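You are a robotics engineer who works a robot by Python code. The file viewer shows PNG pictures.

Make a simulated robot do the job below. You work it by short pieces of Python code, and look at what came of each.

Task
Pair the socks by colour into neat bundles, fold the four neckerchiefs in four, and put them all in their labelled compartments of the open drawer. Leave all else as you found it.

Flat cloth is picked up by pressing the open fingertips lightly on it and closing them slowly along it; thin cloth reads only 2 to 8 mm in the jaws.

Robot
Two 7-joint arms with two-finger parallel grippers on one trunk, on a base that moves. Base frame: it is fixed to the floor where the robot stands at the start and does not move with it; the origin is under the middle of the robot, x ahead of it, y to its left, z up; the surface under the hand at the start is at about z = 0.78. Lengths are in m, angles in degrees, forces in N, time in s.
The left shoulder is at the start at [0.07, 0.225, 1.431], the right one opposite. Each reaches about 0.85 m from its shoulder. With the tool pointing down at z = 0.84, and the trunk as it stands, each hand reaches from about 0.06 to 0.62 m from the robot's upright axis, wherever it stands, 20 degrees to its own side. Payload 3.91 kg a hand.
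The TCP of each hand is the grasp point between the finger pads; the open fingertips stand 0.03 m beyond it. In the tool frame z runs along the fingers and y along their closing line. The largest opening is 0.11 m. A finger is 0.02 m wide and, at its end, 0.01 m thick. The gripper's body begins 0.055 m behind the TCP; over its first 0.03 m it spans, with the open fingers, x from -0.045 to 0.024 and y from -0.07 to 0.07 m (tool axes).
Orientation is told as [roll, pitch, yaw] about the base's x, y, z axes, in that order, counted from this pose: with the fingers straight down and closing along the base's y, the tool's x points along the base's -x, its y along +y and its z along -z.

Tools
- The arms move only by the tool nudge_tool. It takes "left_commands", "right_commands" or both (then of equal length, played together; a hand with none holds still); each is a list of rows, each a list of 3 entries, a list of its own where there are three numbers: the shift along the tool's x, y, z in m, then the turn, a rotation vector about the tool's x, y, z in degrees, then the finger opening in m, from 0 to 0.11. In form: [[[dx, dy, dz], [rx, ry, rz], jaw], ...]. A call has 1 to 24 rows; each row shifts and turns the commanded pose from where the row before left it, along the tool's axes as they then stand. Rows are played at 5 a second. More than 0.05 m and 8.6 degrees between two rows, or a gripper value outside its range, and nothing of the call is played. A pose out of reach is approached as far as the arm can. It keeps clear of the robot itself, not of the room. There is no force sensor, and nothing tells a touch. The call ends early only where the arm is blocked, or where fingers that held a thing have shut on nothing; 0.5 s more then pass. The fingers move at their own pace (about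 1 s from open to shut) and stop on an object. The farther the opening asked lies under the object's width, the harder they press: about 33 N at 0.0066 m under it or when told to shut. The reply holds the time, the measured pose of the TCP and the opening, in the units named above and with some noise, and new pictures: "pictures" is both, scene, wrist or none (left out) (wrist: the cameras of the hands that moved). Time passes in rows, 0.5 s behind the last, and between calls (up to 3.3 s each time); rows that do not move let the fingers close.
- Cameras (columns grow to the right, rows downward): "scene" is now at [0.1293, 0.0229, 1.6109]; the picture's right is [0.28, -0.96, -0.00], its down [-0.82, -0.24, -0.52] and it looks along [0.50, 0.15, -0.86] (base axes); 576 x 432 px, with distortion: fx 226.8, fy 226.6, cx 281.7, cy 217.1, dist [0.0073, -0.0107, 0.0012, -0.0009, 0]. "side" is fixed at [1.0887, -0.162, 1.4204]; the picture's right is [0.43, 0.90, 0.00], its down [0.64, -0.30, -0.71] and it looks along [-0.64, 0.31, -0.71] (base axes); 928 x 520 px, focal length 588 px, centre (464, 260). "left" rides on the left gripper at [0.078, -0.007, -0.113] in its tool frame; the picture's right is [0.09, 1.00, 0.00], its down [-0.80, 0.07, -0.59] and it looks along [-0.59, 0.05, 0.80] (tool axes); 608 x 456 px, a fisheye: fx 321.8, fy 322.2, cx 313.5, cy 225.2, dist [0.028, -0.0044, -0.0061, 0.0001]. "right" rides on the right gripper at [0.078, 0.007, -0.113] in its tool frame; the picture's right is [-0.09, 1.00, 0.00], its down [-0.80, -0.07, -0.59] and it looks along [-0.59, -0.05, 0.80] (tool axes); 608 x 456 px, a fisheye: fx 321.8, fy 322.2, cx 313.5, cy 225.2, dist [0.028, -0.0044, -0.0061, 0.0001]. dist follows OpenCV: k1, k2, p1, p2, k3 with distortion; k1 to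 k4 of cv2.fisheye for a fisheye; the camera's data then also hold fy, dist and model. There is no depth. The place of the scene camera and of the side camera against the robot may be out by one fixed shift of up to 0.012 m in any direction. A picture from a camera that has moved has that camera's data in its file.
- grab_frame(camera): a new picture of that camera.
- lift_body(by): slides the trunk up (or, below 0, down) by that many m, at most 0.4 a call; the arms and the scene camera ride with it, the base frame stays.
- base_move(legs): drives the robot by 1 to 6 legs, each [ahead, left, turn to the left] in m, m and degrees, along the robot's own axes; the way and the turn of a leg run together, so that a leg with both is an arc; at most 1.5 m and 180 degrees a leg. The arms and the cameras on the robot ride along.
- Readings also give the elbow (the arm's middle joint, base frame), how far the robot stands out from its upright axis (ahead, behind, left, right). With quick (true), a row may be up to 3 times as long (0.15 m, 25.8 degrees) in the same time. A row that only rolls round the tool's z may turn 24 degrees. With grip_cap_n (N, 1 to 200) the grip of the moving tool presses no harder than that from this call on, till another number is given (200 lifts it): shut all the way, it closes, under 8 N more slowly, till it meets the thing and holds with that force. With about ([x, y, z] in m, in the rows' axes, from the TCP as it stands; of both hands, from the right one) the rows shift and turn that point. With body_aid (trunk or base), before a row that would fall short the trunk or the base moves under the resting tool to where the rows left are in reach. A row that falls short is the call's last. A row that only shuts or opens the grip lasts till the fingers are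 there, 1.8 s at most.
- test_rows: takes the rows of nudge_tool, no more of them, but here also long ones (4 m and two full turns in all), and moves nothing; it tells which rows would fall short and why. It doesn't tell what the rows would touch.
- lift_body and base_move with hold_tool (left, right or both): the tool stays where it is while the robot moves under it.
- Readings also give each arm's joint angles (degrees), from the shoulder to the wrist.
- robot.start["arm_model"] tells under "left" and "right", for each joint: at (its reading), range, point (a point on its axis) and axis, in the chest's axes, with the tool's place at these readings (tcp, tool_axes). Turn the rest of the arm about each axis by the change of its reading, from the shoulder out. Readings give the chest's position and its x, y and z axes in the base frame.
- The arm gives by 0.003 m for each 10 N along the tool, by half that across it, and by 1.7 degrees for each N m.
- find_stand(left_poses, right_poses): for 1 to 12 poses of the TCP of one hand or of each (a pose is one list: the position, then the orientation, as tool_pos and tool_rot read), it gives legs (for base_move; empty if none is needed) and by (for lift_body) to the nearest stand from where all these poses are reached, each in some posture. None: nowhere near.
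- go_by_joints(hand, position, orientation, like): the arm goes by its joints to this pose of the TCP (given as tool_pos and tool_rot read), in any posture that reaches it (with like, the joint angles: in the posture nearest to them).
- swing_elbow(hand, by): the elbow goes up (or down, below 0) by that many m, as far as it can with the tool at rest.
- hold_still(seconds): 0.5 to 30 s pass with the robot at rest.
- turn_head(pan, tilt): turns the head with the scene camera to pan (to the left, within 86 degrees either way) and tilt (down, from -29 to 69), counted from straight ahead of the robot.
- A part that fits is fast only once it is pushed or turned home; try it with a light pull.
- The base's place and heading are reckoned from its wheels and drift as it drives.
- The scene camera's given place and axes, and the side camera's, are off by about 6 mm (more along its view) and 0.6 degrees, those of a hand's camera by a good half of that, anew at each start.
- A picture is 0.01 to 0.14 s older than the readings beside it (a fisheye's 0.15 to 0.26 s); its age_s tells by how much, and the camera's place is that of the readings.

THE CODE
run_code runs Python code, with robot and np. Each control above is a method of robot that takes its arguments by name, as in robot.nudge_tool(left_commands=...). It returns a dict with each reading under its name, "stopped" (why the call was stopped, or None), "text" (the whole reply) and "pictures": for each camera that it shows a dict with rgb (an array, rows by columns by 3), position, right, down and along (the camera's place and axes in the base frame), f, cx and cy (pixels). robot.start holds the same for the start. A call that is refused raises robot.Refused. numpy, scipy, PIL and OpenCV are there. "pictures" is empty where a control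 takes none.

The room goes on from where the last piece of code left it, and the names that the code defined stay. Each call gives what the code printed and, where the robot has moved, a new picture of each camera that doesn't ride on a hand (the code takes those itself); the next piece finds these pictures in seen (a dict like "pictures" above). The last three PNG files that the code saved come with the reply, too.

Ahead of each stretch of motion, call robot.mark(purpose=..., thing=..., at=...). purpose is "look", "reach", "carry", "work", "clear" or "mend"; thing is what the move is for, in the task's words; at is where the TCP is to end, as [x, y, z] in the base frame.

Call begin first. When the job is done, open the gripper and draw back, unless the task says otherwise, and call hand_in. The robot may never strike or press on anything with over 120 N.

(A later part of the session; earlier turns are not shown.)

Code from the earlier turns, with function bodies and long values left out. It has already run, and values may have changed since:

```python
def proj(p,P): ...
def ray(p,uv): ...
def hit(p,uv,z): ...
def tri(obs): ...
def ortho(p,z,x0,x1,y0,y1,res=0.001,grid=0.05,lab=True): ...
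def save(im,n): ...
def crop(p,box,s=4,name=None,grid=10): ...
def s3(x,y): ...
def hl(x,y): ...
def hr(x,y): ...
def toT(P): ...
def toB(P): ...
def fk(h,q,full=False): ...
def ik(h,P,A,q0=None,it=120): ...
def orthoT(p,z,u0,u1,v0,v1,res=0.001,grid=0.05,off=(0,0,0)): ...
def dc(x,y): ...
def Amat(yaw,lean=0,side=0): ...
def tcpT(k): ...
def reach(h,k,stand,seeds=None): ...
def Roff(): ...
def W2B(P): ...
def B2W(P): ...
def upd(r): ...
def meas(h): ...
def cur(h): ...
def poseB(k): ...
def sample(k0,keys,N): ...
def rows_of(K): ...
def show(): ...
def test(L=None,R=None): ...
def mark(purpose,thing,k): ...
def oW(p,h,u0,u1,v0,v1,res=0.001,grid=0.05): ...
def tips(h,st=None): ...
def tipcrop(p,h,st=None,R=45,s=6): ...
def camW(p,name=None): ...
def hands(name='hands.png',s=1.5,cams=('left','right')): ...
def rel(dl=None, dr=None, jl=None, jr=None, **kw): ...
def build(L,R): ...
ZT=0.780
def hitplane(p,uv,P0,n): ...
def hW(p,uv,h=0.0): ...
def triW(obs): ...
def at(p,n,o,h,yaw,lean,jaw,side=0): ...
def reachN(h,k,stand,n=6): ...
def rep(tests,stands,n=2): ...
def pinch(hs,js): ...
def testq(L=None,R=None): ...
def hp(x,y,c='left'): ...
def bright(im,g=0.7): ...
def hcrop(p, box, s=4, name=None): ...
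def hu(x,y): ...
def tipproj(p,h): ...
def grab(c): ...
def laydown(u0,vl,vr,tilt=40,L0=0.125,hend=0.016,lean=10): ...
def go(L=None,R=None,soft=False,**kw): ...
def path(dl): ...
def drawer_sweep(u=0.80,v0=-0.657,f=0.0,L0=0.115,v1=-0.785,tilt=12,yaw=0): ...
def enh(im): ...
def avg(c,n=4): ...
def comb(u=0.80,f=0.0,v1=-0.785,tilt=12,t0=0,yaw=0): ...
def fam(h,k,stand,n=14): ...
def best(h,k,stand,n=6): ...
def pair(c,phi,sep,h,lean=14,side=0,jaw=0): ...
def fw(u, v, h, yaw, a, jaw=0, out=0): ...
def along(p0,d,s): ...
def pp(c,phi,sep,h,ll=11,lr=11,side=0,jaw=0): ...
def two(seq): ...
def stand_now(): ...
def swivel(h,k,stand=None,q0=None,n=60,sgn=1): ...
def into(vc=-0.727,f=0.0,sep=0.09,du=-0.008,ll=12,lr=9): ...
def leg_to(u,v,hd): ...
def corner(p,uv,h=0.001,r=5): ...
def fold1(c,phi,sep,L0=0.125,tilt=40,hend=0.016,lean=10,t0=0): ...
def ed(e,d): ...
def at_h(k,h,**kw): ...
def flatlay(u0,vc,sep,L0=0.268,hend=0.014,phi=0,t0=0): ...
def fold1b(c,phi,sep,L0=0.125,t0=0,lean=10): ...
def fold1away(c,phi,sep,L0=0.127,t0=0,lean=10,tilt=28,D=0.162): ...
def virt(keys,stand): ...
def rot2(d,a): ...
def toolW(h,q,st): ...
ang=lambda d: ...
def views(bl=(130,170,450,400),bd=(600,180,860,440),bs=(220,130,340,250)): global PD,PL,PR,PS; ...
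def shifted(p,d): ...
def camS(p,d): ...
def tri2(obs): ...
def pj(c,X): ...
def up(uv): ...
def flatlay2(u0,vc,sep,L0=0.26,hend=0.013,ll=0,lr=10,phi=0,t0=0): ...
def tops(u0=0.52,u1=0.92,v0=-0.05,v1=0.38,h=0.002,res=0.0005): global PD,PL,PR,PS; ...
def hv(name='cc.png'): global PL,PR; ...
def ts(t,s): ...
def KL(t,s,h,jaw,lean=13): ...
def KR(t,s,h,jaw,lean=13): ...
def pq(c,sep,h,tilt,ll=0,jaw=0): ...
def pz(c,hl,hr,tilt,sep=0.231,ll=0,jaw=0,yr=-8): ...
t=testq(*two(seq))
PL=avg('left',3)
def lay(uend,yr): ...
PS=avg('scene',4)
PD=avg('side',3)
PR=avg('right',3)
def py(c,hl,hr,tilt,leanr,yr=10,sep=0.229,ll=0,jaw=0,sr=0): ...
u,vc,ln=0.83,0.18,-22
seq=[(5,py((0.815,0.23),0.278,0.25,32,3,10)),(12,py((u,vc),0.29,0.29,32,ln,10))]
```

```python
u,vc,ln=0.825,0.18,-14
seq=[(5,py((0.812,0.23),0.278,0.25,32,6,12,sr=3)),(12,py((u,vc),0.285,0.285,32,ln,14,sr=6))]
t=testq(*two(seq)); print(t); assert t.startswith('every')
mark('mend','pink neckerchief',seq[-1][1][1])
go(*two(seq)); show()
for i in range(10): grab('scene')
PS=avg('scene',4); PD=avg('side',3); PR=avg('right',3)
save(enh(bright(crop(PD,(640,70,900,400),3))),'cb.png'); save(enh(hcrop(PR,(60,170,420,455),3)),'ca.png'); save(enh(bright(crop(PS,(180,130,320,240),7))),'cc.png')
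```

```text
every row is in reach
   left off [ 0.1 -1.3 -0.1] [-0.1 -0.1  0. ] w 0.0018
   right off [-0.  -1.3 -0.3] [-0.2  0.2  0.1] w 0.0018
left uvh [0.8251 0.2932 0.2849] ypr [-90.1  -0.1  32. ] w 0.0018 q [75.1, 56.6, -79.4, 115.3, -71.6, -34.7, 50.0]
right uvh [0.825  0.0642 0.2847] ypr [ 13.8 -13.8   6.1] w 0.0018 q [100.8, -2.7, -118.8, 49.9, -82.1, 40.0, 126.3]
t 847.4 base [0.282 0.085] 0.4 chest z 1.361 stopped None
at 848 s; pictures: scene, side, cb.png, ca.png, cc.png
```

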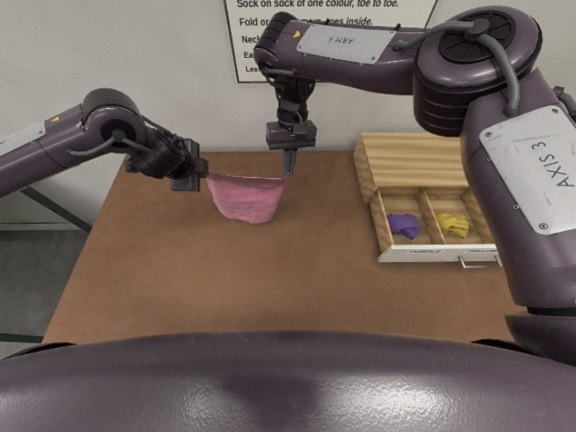

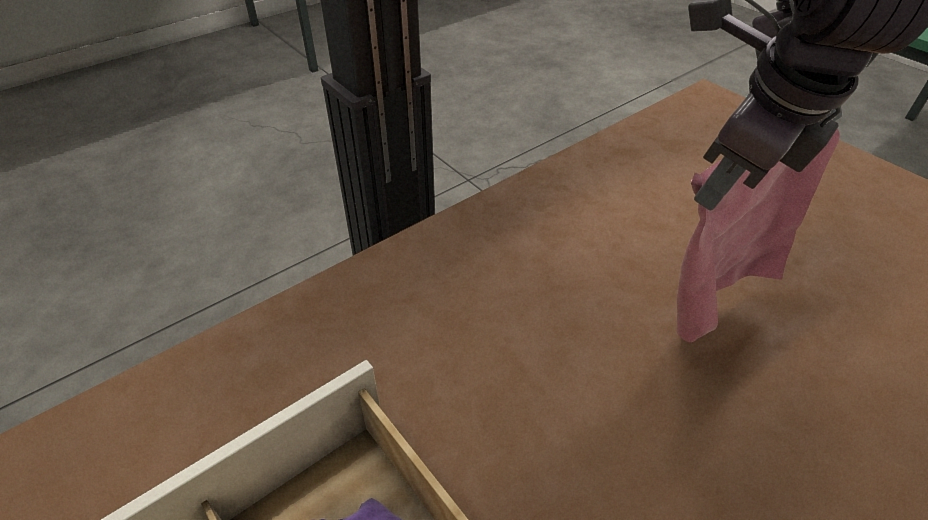

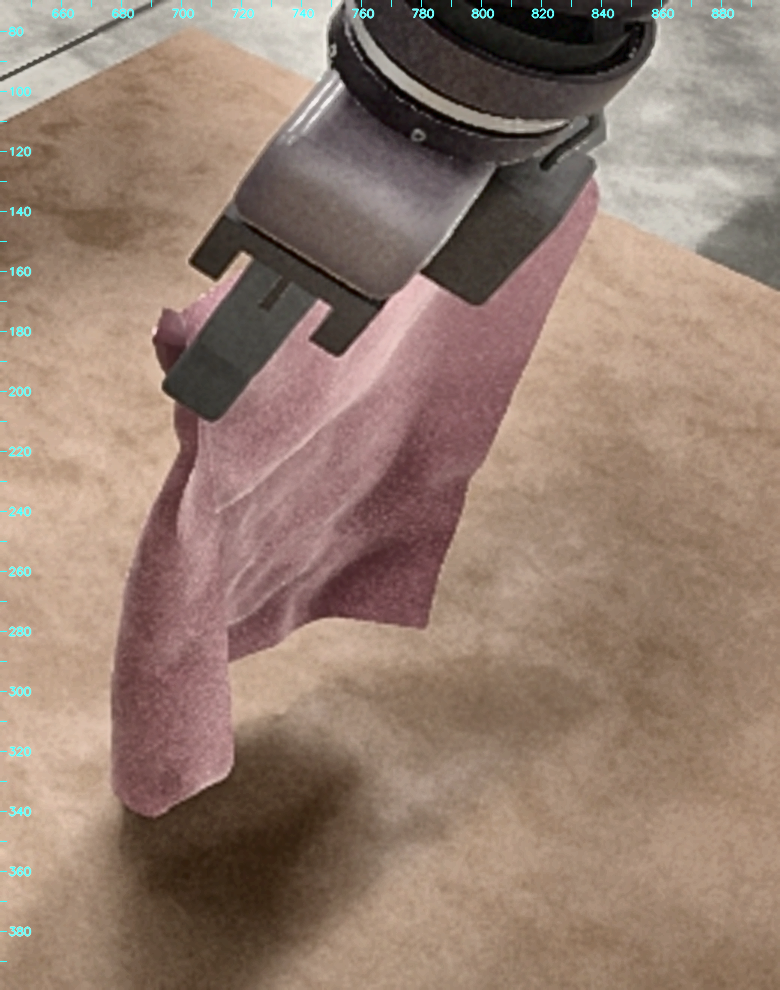

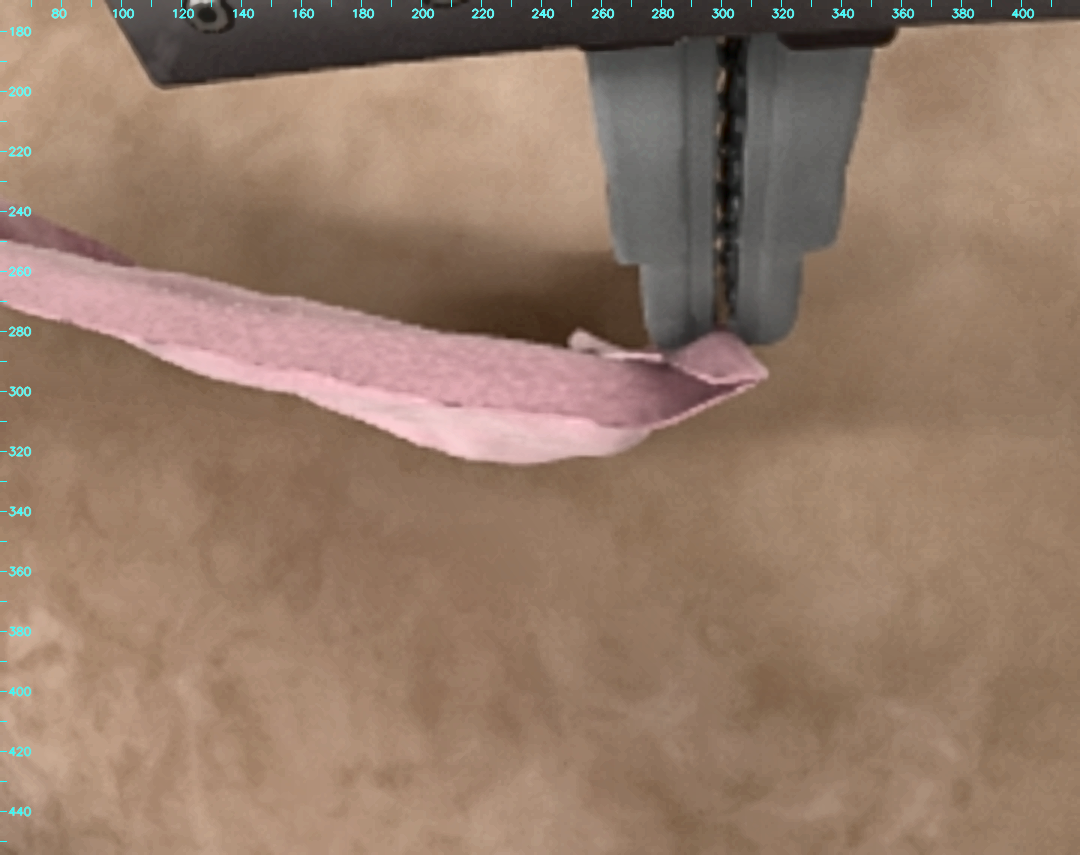

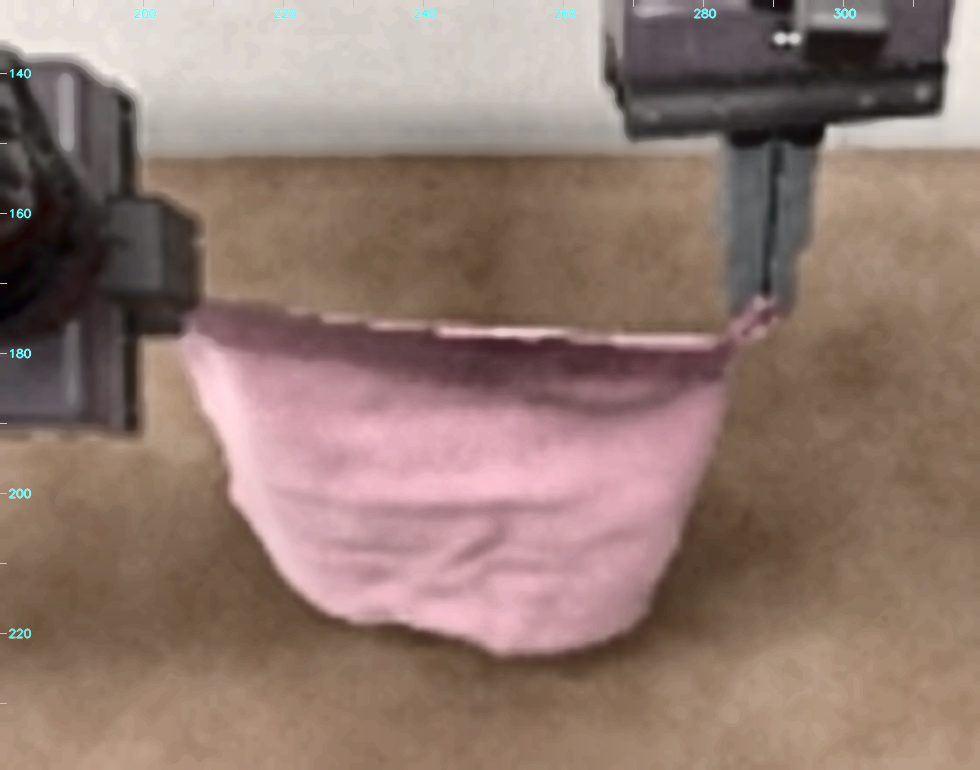

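```python
seq=[(t,py((0.825-d,vc),h,h-dh,tl,ln,14,sep=sp,sr=4)) for t,d,h,dh,tl,ln,sp in[(3,0.010,0.26,0,32,-13,0.229),(6,0.045,0.23,0,32,-11,0.23),(11,0.115,0.163,0,31,-7,0.231),(16,0.18,0.098,0,34,-2,0.232),(20,0.23,0.046,0.002,39,3,0.233),(24,0.268,0.013,0.004,43,6,0.234)]]
t=testq(*two(seq)); print(t); assert t.startswith('every')
mark('work','pink neckerchief',seq[-1][1][1])
go(*two(seq)); show()
DS=(0,0.019,0); SS=(0.003,-0.004,0)
tops(0.50,0.90,-0.02,0.38)
```

```text
every row is in reach
   left off [-0.1 -0.5 -0.5] [-0.1  0.1 -0.1] w 0.0018
   right off [-2.  -1.1  0. ] [ 0.1 -0.1  0.3] w 0.0018
left uvh [0.5569 0.2965 0.0125] ypr [-90.1   0.1  42.9] w 0.0018 q [23.2, 51.3, -121.5, 104.9, 67.2, -43.0, -32.5]
right uvh [0.555  0.0619 0.009 ] ypr [14.1  5.9  4.3] w 0.0018 q [59.1, 20.4, -117.3, 101.5, -48.3, -38.8, 148.3]
t 853.3 base [0.282 0.085] 0.4 chest z 1.3626 stopped None
at 853 s; pictures: scene, side, ca.png, cb.png, cc.png
```

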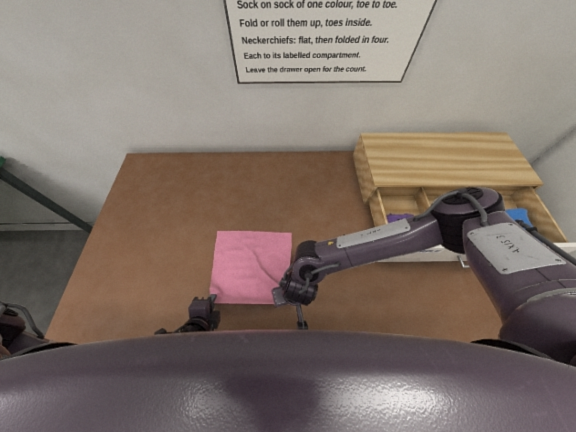

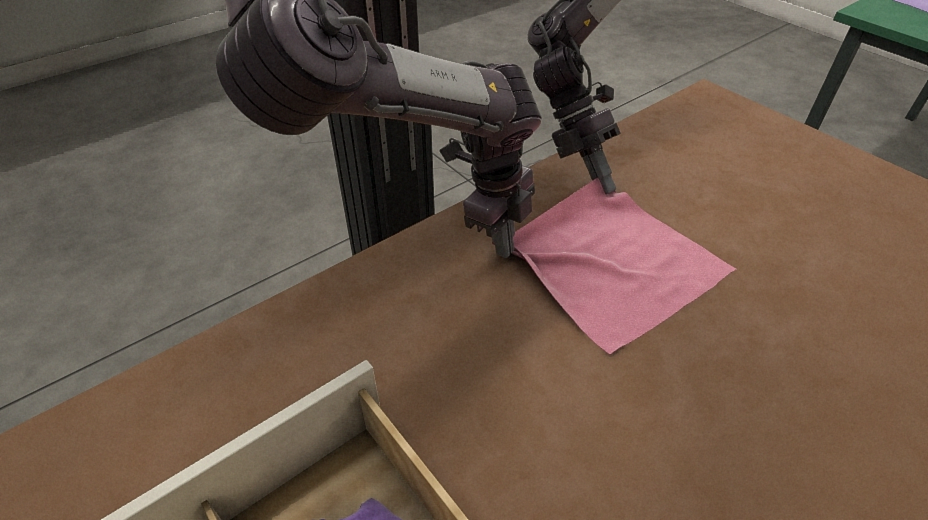

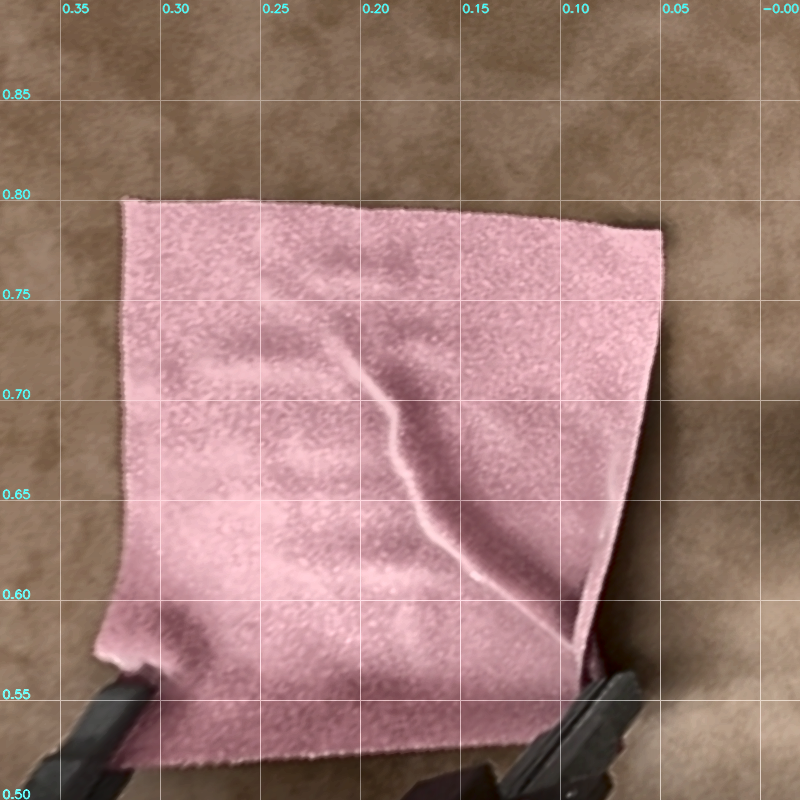

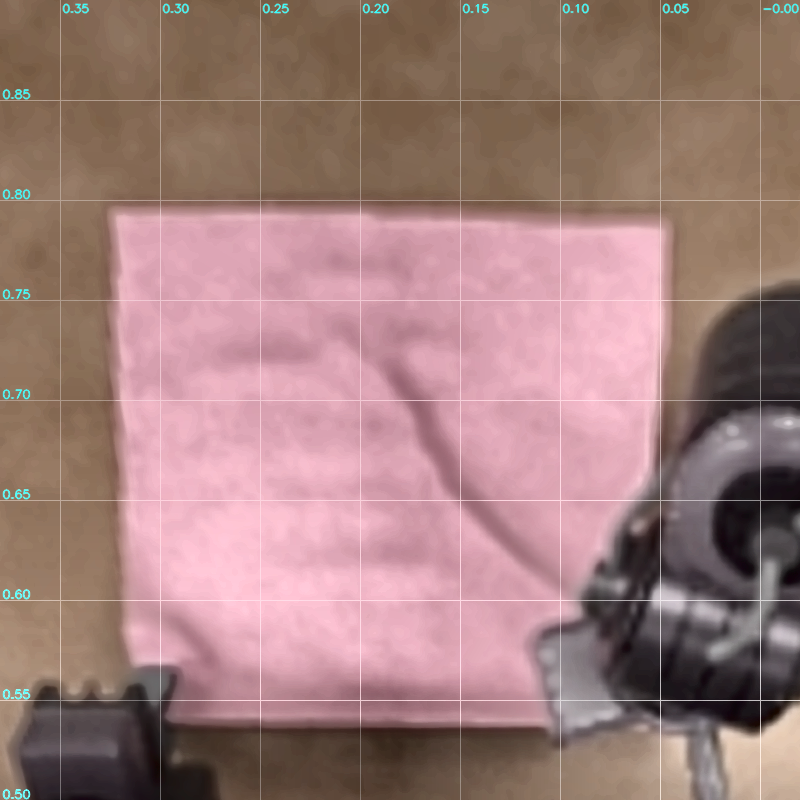

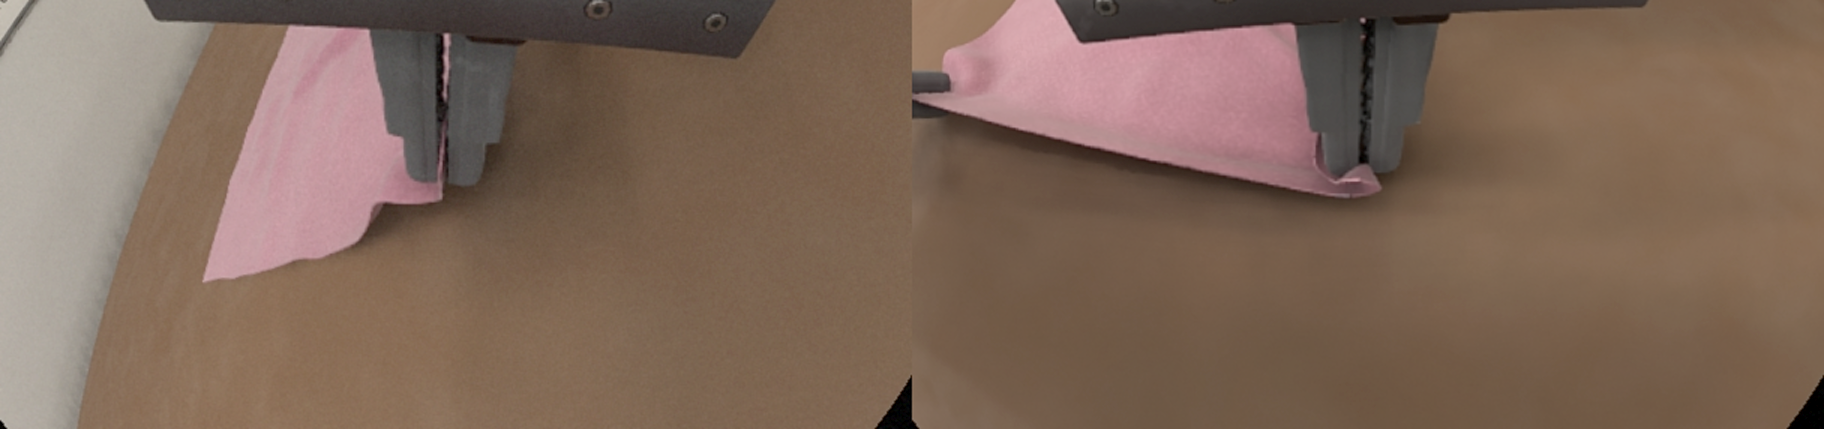

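```python
L=[(1,(0.557,0.297,0.015,-90,0,43,0.018)),(3,(0.556,0.297,0.0155,-90,0,43,0.018)),(6,(0.53,0.302,0.028,-90,2,42,0.02)),(10,(0.54,0.30,0.066,-90,5,33,0.03))]
R=[(1,(0.555,0.062,0.0095,14,6,4,0.016)),(3,(0.555,0.058,0.0095,14,6,4,0.016)),(7,(0.552,0.026,0.012,16,7,4,0.016)),(10,(0.56,0.025,0.055,26,9,2,0.026))]
t=testq(L,R); print(t); assert t.startswith('every')
mark('clear','pink neckerchief',R[-1][1])
go(L,R); show()
tops(0.50,0.90,-0.02,0.38)
```

```text
every row is in reach
   left off [-0.3  0.5  0.9] [ 0.2 -0.1  0.1] w 0.0308
   right off [1.9 1.2 1.1] [ 0.  -0.2 -0.3] w 0.0262
left uvh [0.5397 0.3005 0.0669] ypr [-89.8   4.9  33.1] w 0.0308 q [26.9, 68.0, -117.5, 124.3, 48.4, -44.1, -26.2]
right uvh [0.5619 0.0262 0.0561] ypr [26.   8.8  1.7] w 0.0262 q [67.2, 27.2, -119.8, 113.6, -50.9, -40.4, 141.4]
t 856.8 base [0.282 0.085] 0.4 chest z 1.3627 stopped None
at 857 s; pictures: scene, side, ca.png, cb.png, cc.png
```

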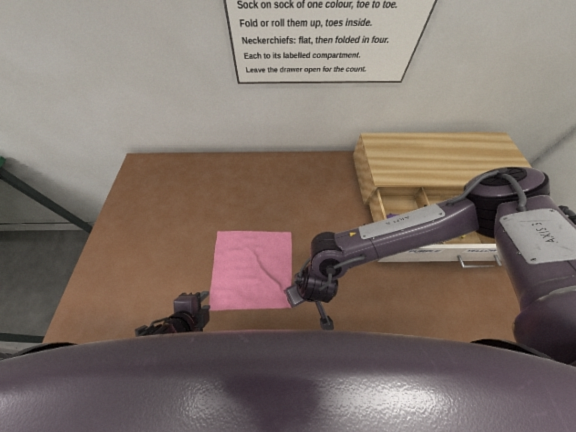

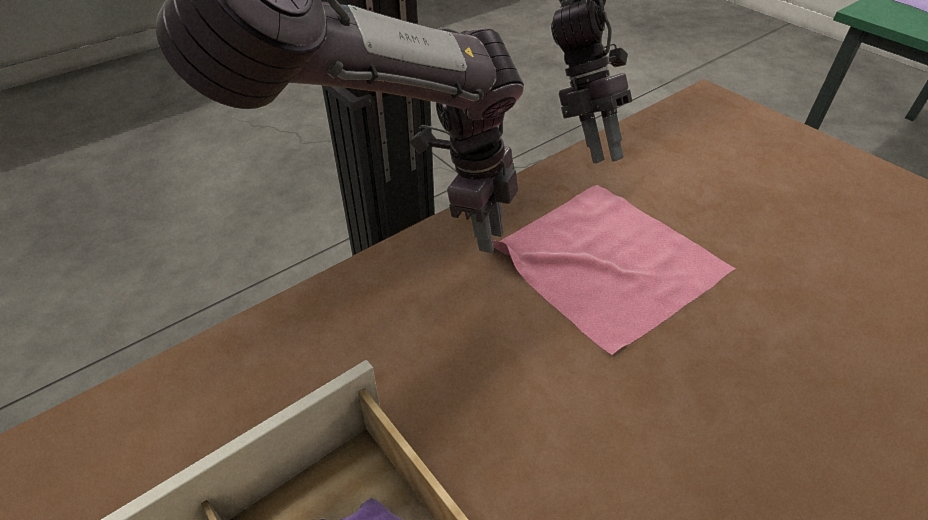

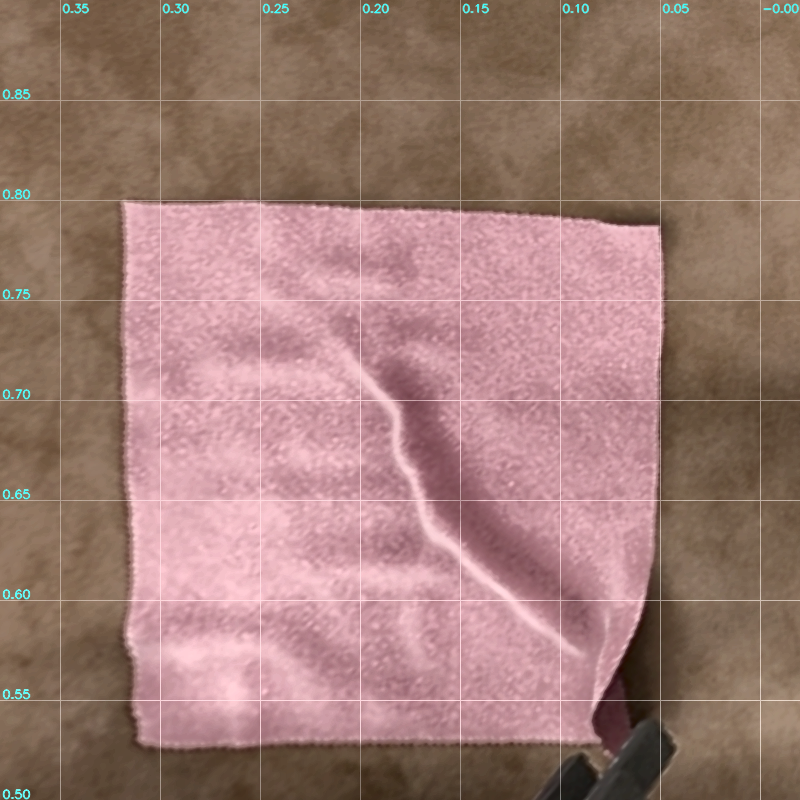

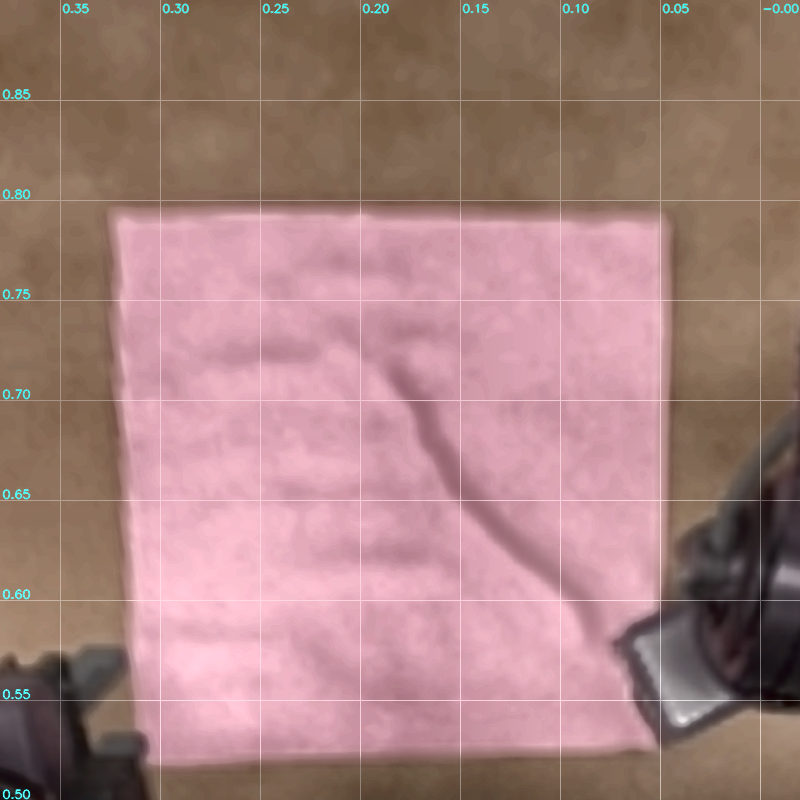

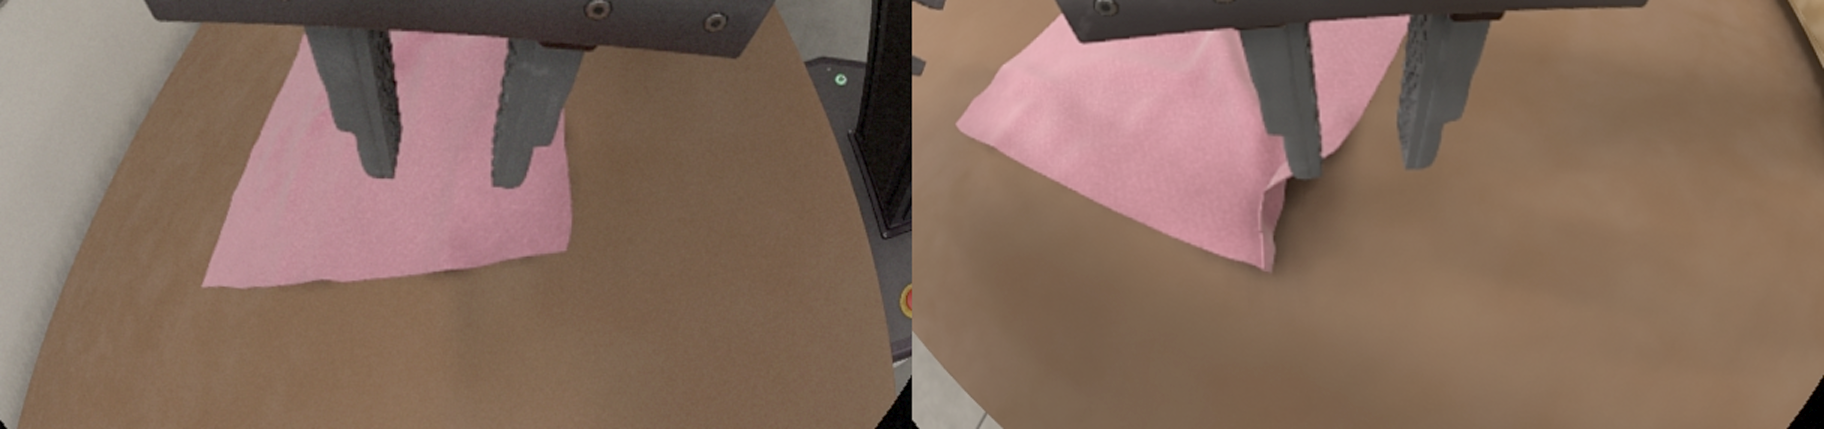

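```python
kI=(0.549,0.082,0.0013,8,6,0,0.012)
R=[(4,(0.552,0.075,0.046,12,7,0,0.012)),(7,(0.549,0.083,0.014,8,6,0,0.012)),(9,kI)]
L=[(9,(0.62,0.295,0.06,-90,9,12,0.038))]
t=testq(L,R); print(t); assert t.startswith('every')
mark('work','pink neckerchief',kI)
go(L,R); show()
hv('ca.png')
rel(None,[(0,0,0)]*2,None,[0.05,0.085]); show()
hv()
```

```text
every row is in reach
   left off [-0.1 -0.7 -0.1] [ 0.1 -0.1 -0. ] w 0.0368
   right off [-0.3  0.3  1.3] [ 0.3  0.1 -0.2] w 0.0123
left uvh [0.6199 0.2943 0.0599] ypr [-89.9   8.9  12. ] w 0.0368 q [46.4, 66.5, -95.2, 116.3, -35.0, -33.3, 29.8]
right uvh [0.5487 0.0823 0.0026] ypr [ 8.3  6.1 -0.2] w 0.0123 q [49.4, 15.3, -107.3, 94.9, -60.2, -47.0, 155.4]
t 858.9 base [0.282 0.085] 0.4 chest z 1.3634 stopped None
left uvh [0.6196 0.2945 0.0597] ypr [-90.    8.9  12. ] w 0.0368 q [46.4, 66.5, -95.2, 116.3, -35.0, -33.4, 29.8]
right uvh [0.5483 0.0826 0.0026] ypr [8.3 6.1 0. ] w 0.0848 q [49.4, 15.5, -107.4, 95.0, -59.9, -47.0, 155.2]
t 860.5 base [0.282 0.085] 0.4 chest z 1.3632 stopped None
at 861 s; pictures: scene, side, ca.png, cc.png
```

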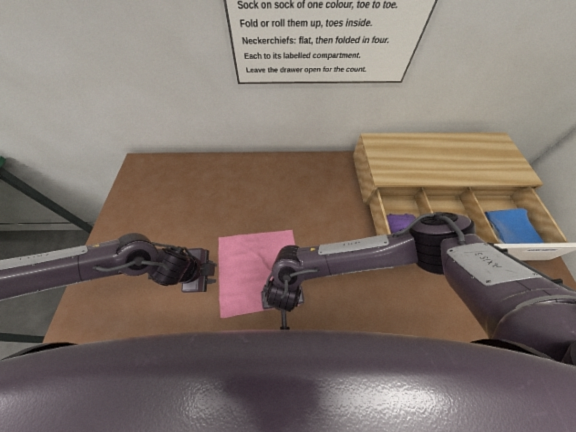

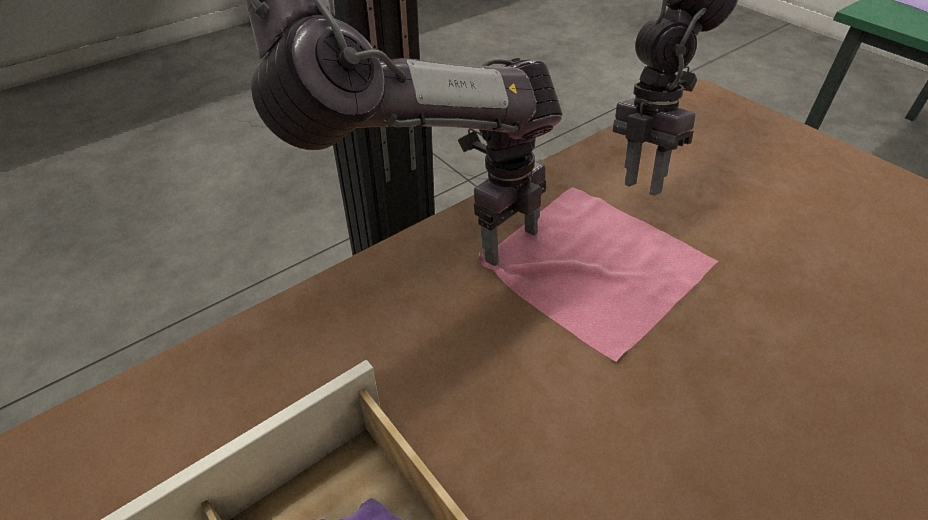

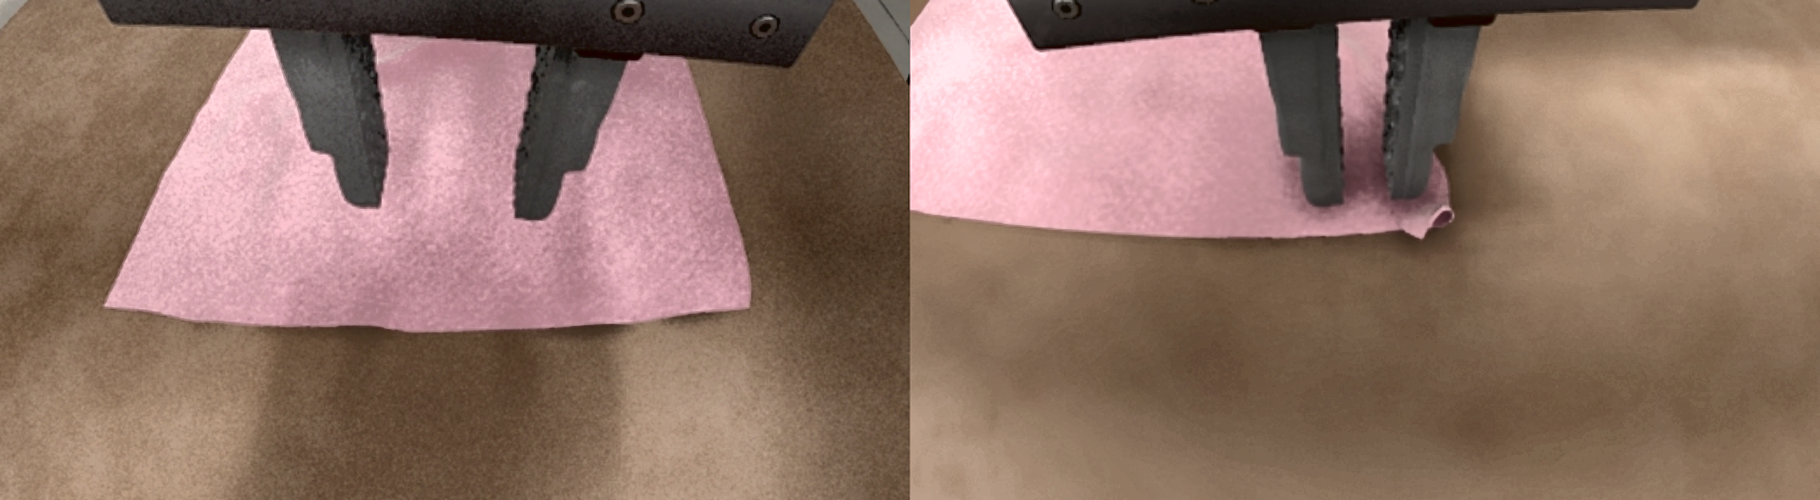

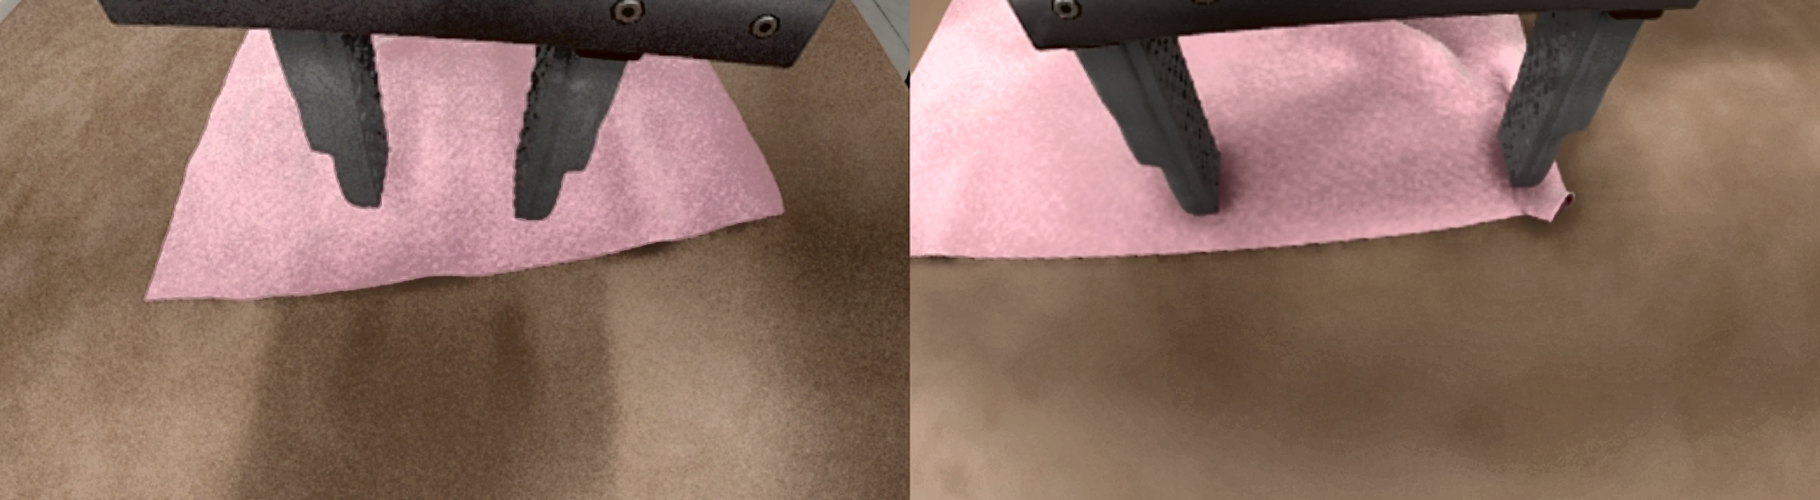

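```python
FL=hW(PL,hu(40+146/1.75,170+299/1.75),0.001); NL=hW(PL,hu(40+783/1.75,170+212/1.75),0.001)
PD=avg('side',4); cD=camS(PD,DS)
FR=hit(cD,(618,361),ZT+0.001)[:2]; FLs=hit(cD,(717.5,261.5),ZT+0.001)[:2]; NR=hW(PR,hu(40+(1565-910)/1.75,170+215/1.75),0.003)
print(FL,FLs,NL,FR,NR)
ml=(FL+NL)/2; mr=(FR+NR)/2; c=(ml+mr)/2; d=ml-mr; phi=np.degrees(np.arctan2(d[1],d[0]))-90; print(c,phi,np.linalg.norm(d))
kl,kr=pp(c,phi,0.2,0.035,10,10,0,0.04)
R=[(3,(0.55,0.081,0.04,13,7,0,0.075)),(9,(0.60,0.072,0.055,52,9,0,0.05)),(17,kr)]
L=[(8,at_h(kl,0.045,side=4)),(17,kl)]
t=testq(L,R); print(t); assert t.startswith('every')
mark('reach','pink neckerchief',kr)
go(L,R); show()
tops(0.47,0.87,-0.04,0.36)
```

```text
[0.7666 0.3133] [0.77396604 0.31082444] [0.4995 0.2698] [0.7992346  0.05028876] [0.5368 0.0255]
[0.65053365 0.16472219] 7.848950416317379 0.25605445955340217
every row is in reach
   left off [ 0.3 -0.7 -0.1] [0.1 0.3 0.3] w 0.0398
   right off [ 0.8 -1.4 -1.9] [-0.  -0.   0.1] w 0.0409
left uvh [0.6372 0.2631 0.0349] ypr [-82.1  10.3   0.3] w 0.0398 q [48.1, 53.9, -90.8, 103.2, -50.1, -23.9, 44.5]
right uvh [0.665  0.0643 0.0331] ypr [97.8 10.   0.1] w 0.0409 q [73.2, 18.3, -120.4, 89.5, -44.9, -11.1, 60.8]
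t 864.4 base [0.282 0.085] 0.4 chest z 1.3626 stopped None
at 864 s; pictures: scene, side, ca.png, cb.png, cc.png
```

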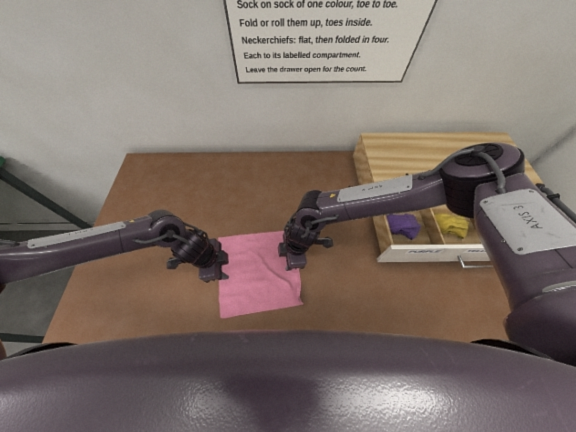

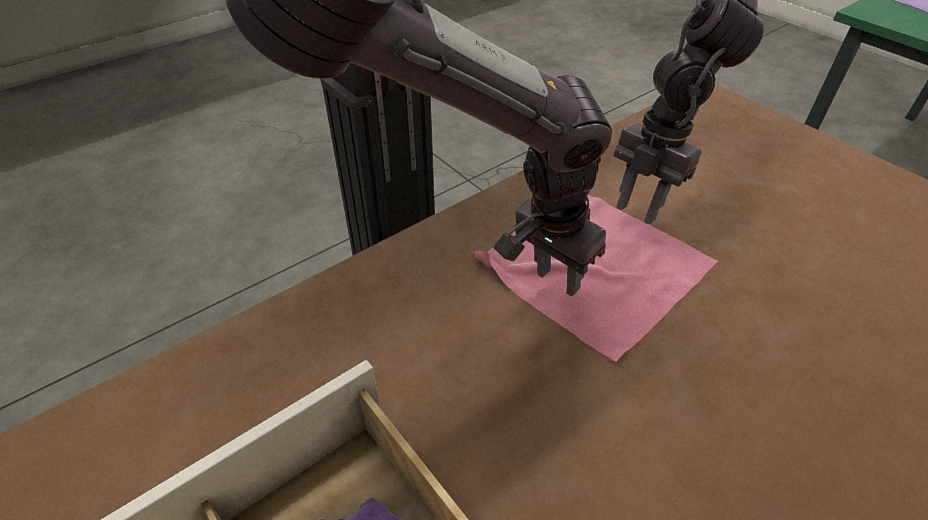

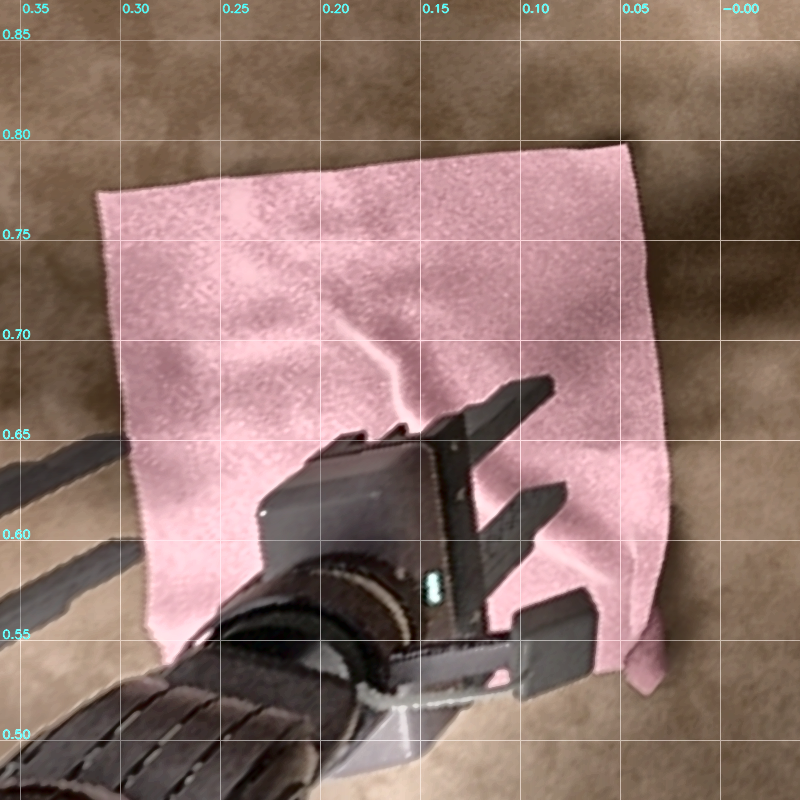

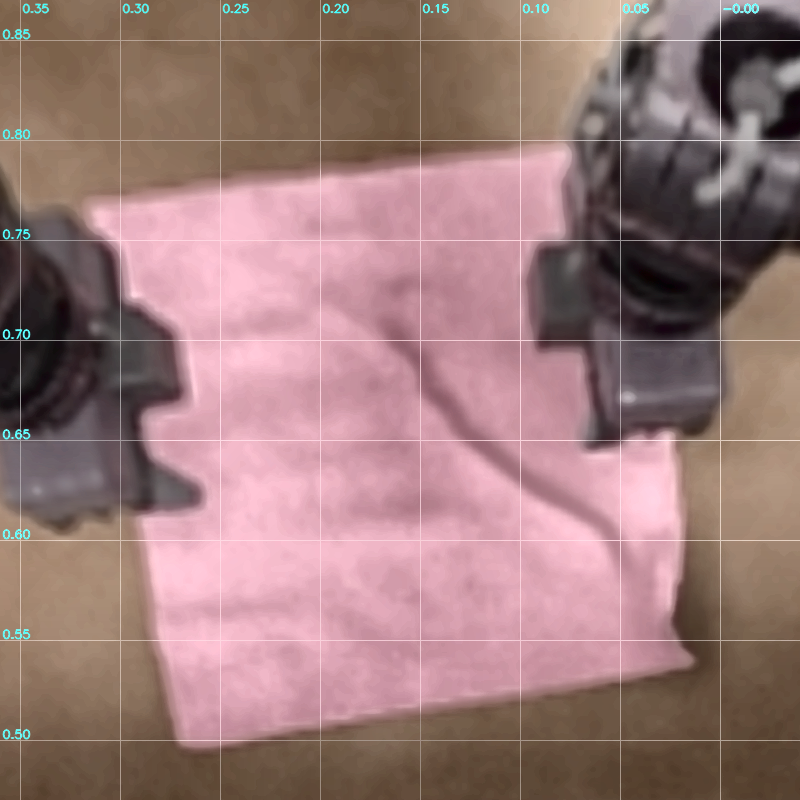

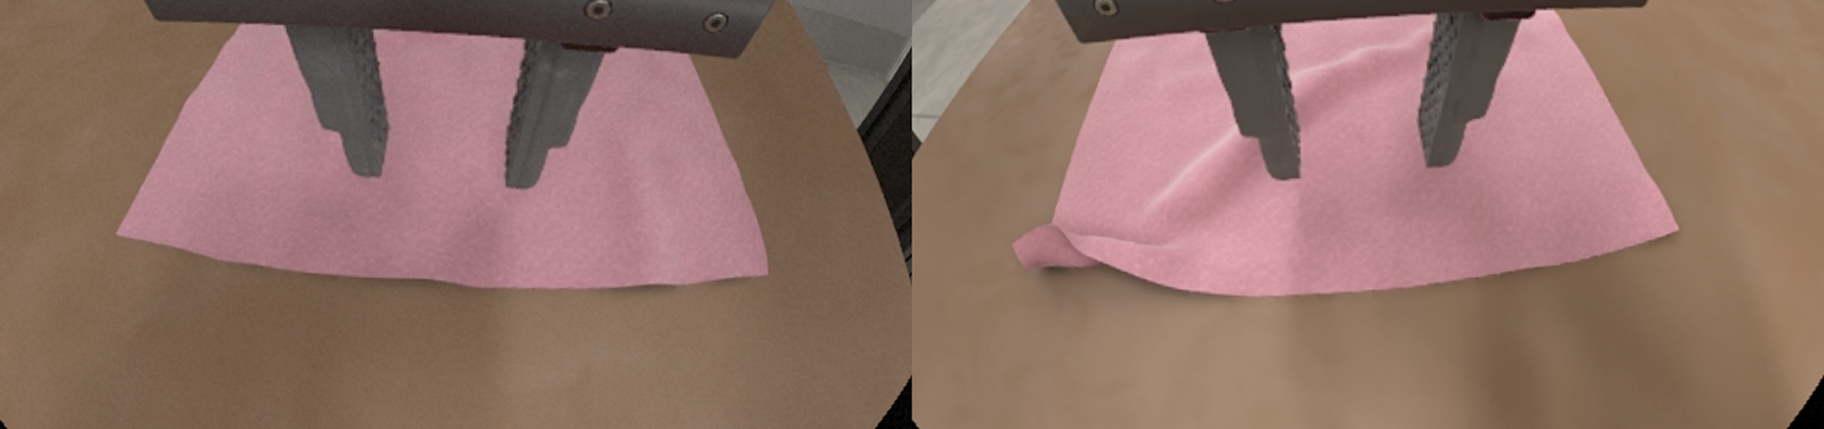

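```python
show(); tops(0.45,0.87,-0.06,0.38)
```

```text
left uvh [0.6372 0.2631 0.0349] ypr [-82.1  10.3   0.3] w 0.0398 q [48.1, 53.9, -90.8, 103.2, -50.1, -23.9, 44.5]
right uvh [0.665  0.0643 0.0331] ypr [97.8 10.   0.1] w 0.0409 q [73.2, 18.3, -120.4, 89.5, -44.9, -11.1, 60.8]
t 864.4 base [0.282 0.085] 0.4 chest z 1.3626 stopped None
at 864 s; pictures: ca.png, cb.png, cc.png
```

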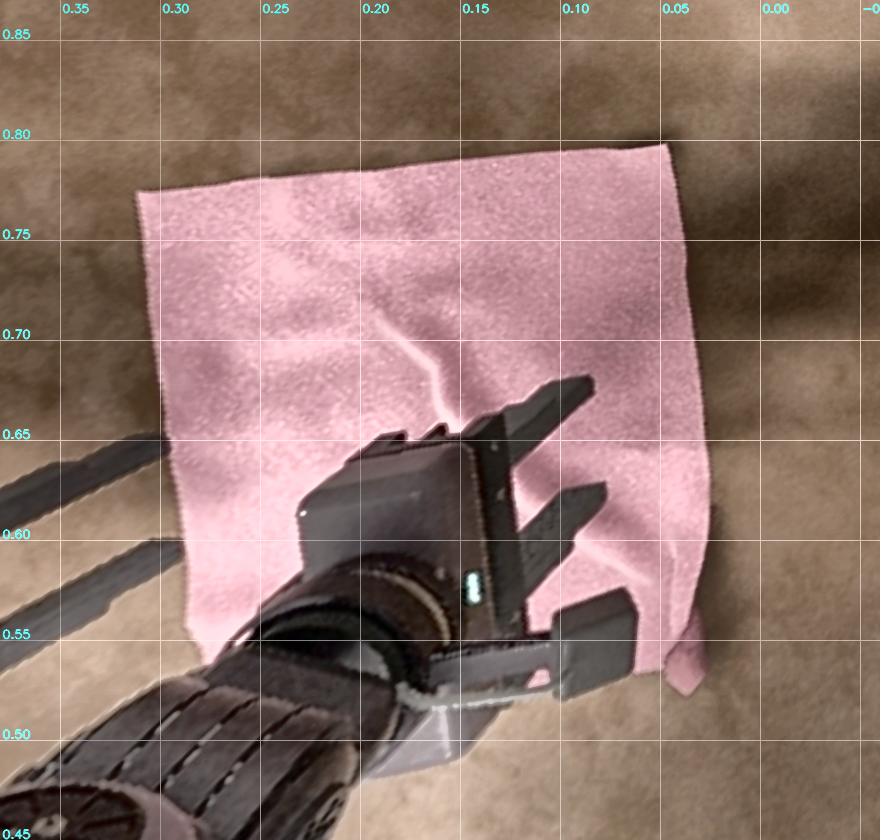

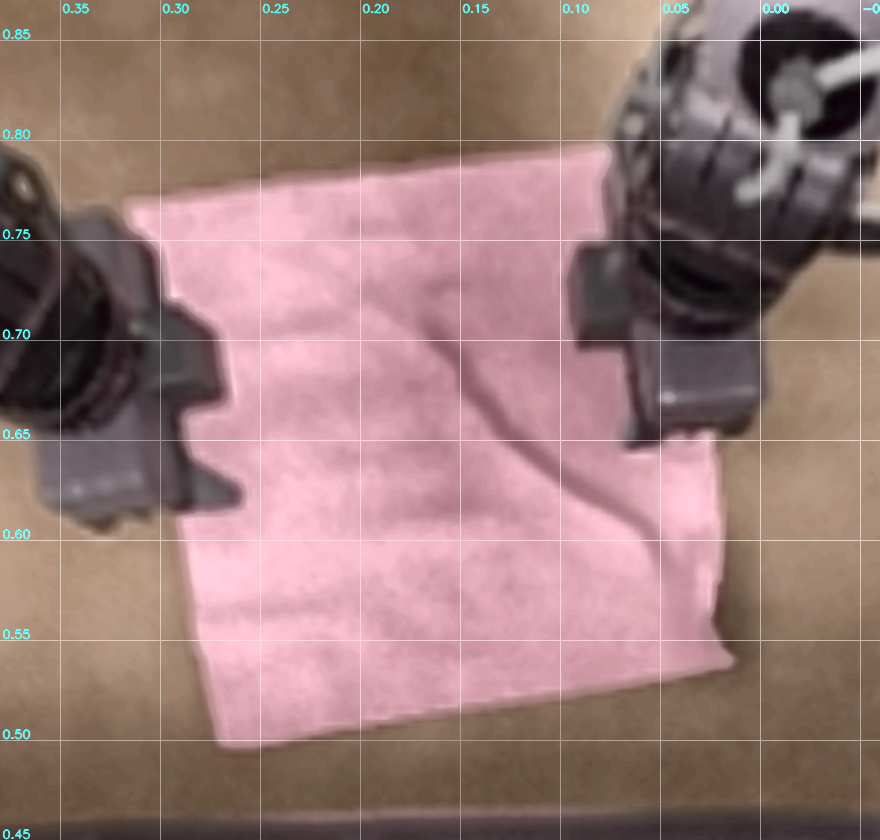

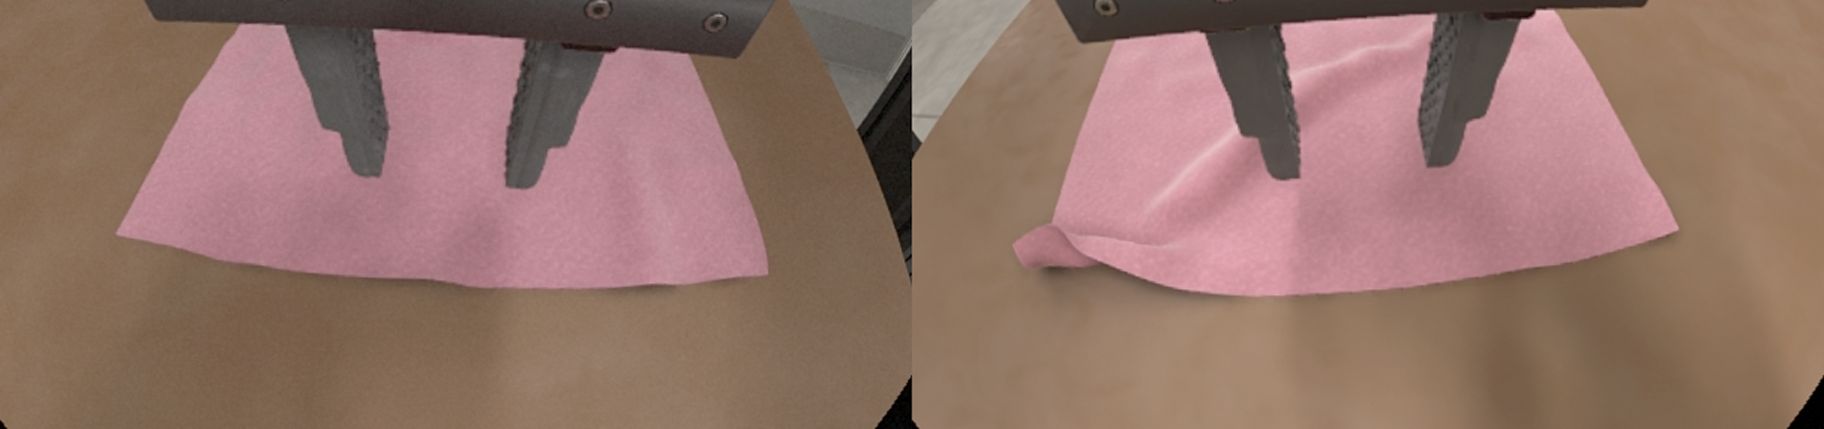

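```python
c=(0.6505,0.165); ph=7.8
L,R=two([(3,pp(c,ph,0.20,0.010,10,10,0,0.04)),(6,pp(c,ph,0.20,0.0002,10,10,0,0.04))])
t=testq(L,R); print(t); assert t.startswith('every')
mark('reach','pink neckerchief',R[-1][1])
go(L,R); show()
mark('work','pink neckerchief',R[-1][1])
pinch('lr',[0.03,0.02,0.012,0]); show(); hv()
```

```text
every row is in reach
   left off [ 0.2 -0.   2.6] [-0.3 -0.2 -0.1] w 0.0398
   right off [-0.7  0.9  2.5] [-0.1 -0.   0. ] w 0.037
left uvh [0.6371 0.2641 0.0028] ypr [-82.5   9.8  -0.1] w 0.0398 q [47.0, 50.5, -93.6, 96.9, -46.0, -22.7, 41.0]
right uvh [0.6634 0.0668 0.0027] ypr [97.7 10.   0. ] w 0.037 q [69.2, 15.9, -121.5, 83.5, -42.1, -10.9, 58.2]
t 866.3 base [0.282 0.085] 0.4 chest z 1.3635 stopped None
pinch 0.0027 0.0032 7.0
left uvh [0.6371 0.2638 0.0028] ypr [-82.4  10.   -0.4] w 0.0027 q [47.0, 50.5, -93.4, 96.7, -46.2, -22.4, 41.1]
right uvh [0.6644 0.0665 0.0027] ypr [97.7 10.   0. ] w 0.0032 q [69.2, 16.0, -121.4, 83.5, -42.0, -11.0, 58.1]
t 873.3 base [0.282 0.085] 0.4 chest z 1.3635 stopped None
at 873 s; pictures: scene, side, cc.png
```

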